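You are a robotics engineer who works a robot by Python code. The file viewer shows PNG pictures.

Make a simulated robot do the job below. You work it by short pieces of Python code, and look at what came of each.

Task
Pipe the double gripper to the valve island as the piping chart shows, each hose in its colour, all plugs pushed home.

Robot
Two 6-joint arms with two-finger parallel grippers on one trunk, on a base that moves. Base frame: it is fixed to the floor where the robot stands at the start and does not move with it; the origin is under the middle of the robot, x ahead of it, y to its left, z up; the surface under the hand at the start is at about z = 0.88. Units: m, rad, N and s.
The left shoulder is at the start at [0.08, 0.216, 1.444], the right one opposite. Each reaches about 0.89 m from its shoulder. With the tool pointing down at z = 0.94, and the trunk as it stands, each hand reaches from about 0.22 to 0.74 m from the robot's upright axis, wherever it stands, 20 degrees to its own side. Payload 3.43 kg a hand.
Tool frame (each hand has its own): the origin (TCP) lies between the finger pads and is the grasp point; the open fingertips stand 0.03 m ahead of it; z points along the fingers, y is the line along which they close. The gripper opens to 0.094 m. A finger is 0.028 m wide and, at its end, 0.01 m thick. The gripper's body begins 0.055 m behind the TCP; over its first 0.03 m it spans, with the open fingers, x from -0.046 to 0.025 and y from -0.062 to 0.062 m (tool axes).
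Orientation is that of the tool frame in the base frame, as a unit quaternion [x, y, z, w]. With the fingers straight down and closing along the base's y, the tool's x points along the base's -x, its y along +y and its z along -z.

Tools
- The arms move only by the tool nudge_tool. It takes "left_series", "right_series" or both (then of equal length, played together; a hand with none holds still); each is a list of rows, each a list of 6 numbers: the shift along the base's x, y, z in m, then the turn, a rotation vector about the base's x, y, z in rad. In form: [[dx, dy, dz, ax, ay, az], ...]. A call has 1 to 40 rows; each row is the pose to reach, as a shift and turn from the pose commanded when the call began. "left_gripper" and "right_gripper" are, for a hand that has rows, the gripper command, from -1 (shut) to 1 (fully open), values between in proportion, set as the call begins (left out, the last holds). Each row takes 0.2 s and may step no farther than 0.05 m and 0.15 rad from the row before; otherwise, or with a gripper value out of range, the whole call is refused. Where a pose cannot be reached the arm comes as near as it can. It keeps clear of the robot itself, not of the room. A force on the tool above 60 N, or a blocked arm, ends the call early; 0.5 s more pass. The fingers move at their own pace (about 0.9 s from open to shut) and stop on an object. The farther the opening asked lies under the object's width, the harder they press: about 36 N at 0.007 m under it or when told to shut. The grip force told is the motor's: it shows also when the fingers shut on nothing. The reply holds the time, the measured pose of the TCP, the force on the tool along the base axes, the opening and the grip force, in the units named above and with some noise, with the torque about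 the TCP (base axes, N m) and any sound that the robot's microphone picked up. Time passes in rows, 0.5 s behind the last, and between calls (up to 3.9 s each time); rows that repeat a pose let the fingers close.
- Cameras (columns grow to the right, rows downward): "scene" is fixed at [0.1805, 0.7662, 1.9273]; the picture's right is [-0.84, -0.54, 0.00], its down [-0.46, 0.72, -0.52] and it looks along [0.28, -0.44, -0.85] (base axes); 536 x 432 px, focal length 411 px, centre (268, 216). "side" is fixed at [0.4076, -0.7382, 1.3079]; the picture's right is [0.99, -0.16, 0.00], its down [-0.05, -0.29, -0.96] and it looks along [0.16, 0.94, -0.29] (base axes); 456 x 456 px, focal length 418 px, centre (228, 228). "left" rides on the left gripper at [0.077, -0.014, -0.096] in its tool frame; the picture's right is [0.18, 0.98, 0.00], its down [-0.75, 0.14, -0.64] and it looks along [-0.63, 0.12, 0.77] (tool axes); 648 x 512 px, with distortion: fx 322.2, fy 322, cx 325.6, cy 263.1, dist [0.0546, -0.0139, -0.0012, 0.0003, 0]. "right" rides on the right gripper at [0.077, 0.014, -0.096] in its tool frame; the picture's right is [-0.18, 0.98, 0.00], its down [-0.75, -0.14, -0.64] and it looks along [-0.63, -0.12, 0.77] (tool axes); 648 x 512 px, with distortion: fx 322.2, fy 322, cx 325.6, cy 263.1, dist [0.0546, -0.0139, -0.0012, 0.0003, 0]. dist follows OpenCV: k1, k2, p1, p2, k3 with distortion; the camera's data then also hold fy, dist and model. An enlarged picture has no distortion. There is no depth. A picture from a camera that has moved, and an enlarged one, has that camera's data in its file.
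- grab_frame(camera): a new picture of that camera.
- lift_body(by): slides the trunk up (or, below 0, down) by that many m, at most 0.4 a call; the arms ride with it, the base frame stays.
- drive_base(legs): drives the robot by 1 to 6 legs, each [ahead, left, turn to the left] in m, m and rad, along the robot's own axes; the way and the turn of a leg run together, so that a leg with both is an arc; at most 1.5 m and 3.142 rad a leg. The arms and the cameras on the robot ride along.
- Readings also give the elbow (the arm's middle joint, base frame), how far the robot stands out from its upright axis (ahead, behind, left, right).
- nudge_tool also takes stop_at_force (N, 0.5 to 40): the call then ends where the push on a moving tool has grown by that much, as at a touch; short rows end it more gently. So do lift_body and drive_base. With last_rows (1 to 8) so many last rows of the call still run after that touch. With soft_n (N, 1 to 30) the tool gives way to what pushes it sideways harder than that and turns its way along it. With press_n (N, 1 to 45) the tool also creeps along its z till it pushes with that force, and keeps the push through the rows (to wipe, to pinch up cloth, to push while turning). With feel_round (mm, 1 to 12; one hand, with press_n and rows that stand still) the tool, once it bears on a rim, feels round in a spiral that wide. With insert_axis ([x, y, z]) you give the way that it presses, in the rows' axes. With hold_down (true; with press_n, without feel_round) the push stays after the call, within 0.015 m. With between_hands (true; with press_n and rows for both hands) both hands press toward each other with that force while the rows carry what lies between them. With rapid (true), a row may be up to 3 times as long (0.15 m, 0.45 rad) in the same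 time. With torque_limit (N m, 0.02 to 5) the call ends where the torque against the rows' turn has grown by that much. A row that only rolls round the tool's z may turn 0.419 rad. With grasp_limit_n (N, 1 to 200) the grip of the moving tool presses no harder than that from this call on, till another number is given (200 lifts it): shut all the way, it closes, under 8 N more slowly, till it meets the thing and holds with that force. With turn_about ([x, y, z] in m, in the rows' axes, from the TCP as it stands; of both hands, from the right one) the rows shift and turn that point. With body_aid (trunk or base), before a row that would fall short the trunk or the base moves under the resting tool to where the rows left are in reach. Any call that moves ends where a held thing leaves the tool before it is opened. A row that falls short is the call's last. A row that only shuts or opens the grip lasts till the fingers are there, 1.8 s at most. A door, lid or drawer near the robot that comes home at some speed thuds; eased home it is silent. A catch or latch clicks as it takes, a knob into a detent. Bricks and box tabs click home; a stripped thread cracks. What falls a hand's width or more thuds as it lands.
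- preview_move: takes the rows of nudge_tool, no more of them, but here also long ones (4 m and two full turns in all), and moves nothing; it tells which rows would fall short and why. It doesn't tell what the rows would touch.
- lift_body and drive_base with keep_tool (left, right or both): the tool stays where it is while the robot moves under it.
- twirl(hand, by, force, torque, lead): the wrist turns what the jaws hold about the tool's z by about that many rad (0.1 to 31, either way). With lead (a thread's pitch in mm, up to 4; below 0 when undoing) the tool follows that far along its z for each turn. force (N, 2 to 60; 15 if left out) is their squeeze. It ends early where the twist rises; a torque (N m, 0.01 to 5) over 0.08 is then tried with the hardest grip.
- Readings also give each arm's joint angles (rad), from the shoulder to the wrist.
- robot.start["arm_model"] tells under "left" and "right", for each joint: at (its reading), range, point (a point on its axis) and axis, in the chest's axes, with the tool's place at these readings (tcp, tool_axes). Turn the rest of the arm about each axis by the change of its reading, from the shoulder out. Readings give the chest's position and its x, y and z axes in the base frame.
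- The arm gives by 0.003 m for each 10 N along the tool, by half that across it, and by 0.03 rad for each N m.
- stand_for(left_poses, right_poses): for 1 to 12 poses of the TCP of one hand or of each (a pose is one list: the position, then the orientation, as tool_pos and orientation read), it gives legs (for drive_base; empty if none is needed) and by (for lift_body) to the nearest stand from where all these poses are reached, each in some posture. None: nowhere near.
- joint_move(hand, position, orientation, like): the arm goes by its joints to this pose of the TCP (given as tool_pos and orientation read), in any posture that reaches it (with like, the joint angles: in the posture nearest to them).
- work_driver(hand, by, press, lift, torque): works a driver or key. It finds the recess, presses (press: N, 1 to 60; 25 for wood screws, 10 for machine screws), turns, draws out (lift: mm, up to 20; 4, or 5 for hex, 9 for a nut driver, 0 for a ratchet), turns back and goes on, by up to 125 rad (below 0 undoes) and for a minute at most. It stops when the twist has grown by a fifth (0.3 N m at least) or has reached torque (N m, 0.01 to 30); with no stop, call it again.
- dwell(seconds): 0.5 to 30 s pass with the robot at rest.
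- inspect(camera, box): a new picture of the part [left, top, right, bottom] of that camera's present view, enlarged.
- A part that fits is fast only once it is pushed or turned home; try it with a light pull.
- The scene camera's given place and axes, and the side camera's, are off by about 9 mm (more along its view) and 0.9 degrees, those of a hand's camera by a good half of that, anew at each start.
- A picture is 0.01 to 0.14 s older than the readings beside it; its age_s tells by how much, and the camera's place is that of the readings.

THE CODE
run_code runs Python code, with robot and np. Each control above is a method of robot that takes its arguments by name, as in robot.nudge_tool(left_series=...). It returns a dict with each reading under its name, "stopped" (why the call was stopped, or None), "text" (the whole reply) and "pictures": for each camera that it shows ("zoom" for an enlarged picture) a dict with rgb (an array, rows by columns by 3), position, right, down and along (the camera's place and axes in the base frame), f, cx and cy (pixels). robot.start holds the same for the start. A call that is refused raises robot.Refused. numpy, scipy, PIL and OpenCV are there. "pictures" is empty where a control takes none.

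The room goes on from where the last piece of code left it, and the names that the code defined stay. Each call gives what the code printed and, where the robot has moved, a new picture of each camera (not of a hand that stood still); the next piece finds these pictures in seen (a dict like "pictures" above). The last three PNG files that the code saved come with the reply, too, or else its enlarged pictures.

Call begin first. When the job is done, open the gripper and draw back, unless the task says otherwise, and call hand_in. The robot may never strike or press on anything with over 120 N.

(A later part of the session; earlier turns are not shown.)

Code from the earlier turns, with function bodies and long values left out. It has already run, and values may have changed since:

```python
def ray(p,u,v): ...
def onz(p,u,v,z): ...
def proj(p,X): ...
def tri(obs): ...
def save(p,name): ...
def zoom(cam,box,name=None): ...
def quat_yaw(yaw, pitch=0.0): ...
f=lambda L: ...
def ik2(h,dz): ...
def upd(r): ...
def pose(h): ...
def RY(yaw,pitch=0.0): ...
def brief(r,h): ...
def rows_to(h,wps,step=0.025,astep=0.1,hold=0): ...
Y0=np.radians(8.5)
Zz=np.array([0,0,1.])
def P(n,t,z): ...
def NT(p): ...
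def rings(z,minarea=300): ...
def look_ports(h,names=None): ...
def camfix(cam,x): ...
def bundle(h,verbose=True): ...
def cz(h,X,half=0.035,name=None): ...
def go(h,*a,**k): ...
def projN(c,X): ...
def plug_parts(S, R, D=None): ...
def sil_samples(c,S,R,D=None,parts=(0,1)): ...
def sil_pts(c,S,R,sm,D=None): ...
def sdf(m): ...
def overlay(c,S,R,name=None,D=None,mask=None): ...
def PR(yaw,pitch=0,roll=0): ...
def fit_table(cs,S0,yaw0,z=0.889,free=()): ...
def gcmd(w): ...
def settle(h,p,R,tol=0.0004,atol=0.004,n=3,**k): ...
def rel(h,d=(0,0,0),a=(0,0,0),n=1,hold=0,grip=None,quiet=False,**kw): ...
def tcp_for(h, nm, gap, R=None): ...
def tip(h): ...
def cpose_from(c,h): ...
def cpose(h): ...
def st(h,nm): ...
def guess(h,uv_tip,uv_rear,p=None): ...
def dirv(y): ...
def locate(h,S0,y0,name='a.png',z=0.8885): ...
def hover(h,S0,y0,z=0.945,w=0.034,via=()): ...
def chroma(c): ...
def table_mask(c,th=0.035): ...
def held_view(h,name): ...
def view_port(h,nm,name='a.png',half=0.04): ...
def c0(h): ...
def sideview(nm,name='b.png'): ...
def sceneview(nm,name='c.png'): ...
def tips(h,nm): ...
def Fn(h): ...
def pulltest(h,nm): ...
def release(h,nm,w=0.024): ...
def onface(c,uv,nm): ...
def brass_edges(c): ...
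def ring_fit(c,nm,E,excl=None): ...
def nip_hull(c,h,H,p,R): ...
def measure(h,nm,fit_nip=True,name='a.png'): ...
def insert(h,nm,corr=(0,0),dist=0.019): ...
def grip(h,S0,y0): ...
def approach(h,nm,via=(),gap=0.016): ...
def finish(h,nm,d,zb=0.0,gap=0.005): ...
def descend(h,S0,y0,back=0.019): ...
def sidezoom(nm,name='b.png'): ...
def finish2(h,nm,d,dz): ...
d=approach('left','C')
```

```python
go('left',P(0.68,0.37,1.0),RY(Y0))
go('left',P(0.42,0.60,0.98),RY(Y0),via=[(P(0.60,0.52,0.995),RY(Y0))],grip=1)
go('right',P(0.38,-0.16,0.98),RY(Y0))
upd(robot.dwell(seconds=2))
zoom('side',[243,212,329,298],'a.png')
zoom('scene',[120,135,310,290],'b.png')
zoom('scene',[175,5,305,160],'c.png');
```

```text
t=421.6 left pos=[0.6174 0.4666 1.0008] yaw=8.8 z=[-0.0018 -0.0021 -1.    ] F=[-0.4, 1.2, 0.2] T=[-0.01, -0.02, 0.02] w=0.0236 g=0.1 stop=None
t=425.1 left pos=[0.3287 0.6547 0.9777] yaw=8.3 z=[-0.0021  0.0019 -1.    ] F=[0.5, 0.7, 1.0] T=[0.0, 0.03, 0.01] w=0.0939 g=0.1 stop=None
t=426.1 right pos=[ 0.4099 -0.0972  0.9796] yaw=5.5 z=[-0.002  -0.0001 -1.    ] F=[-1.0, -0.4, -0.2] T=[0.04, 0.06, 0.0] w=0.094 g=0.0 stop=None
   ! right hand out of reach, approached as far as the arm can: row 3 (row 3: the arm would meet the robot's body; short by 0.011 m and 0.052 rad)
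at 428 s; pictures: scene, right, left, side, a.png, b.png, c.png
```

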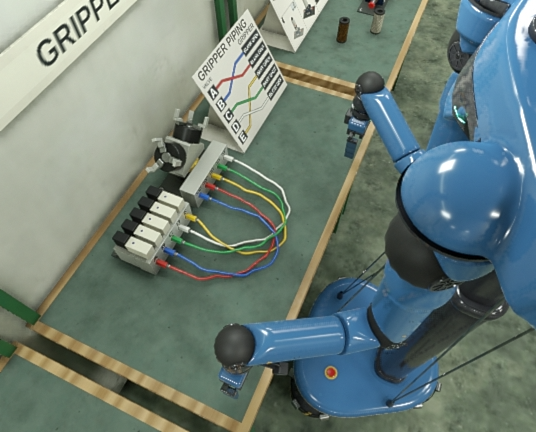

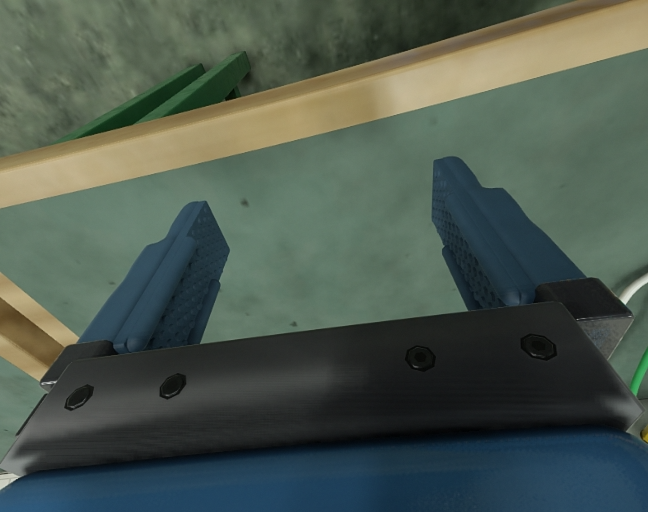

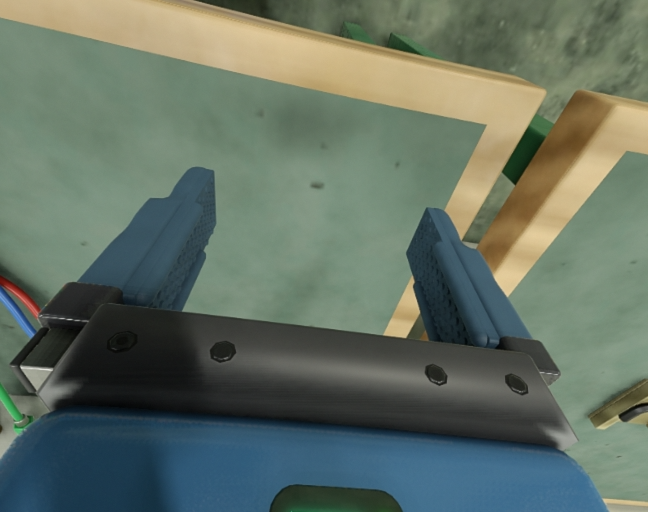

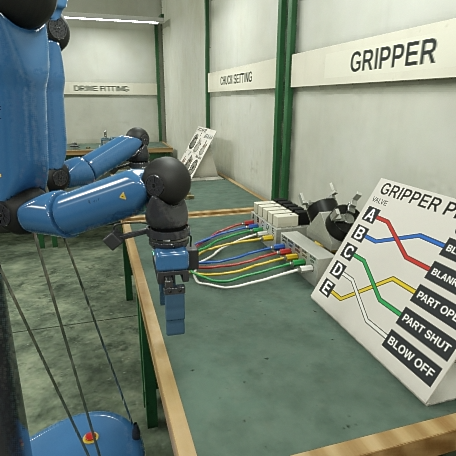

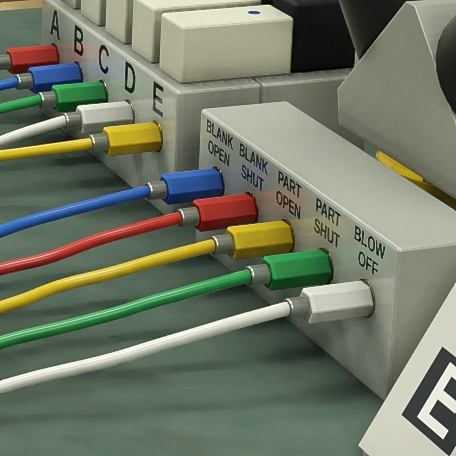

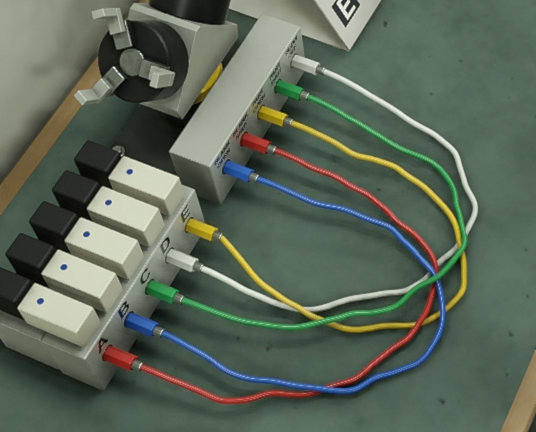

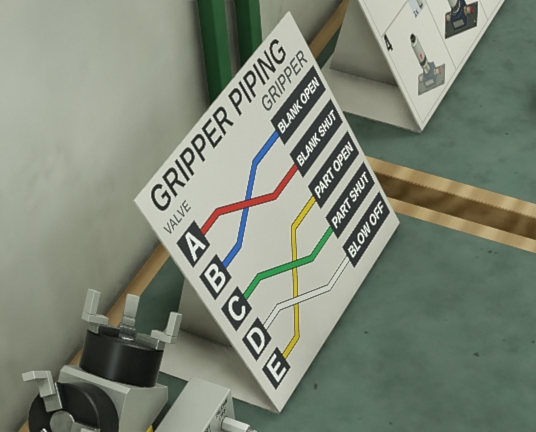

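Request:
hand_in()

```text
Handed in.
```

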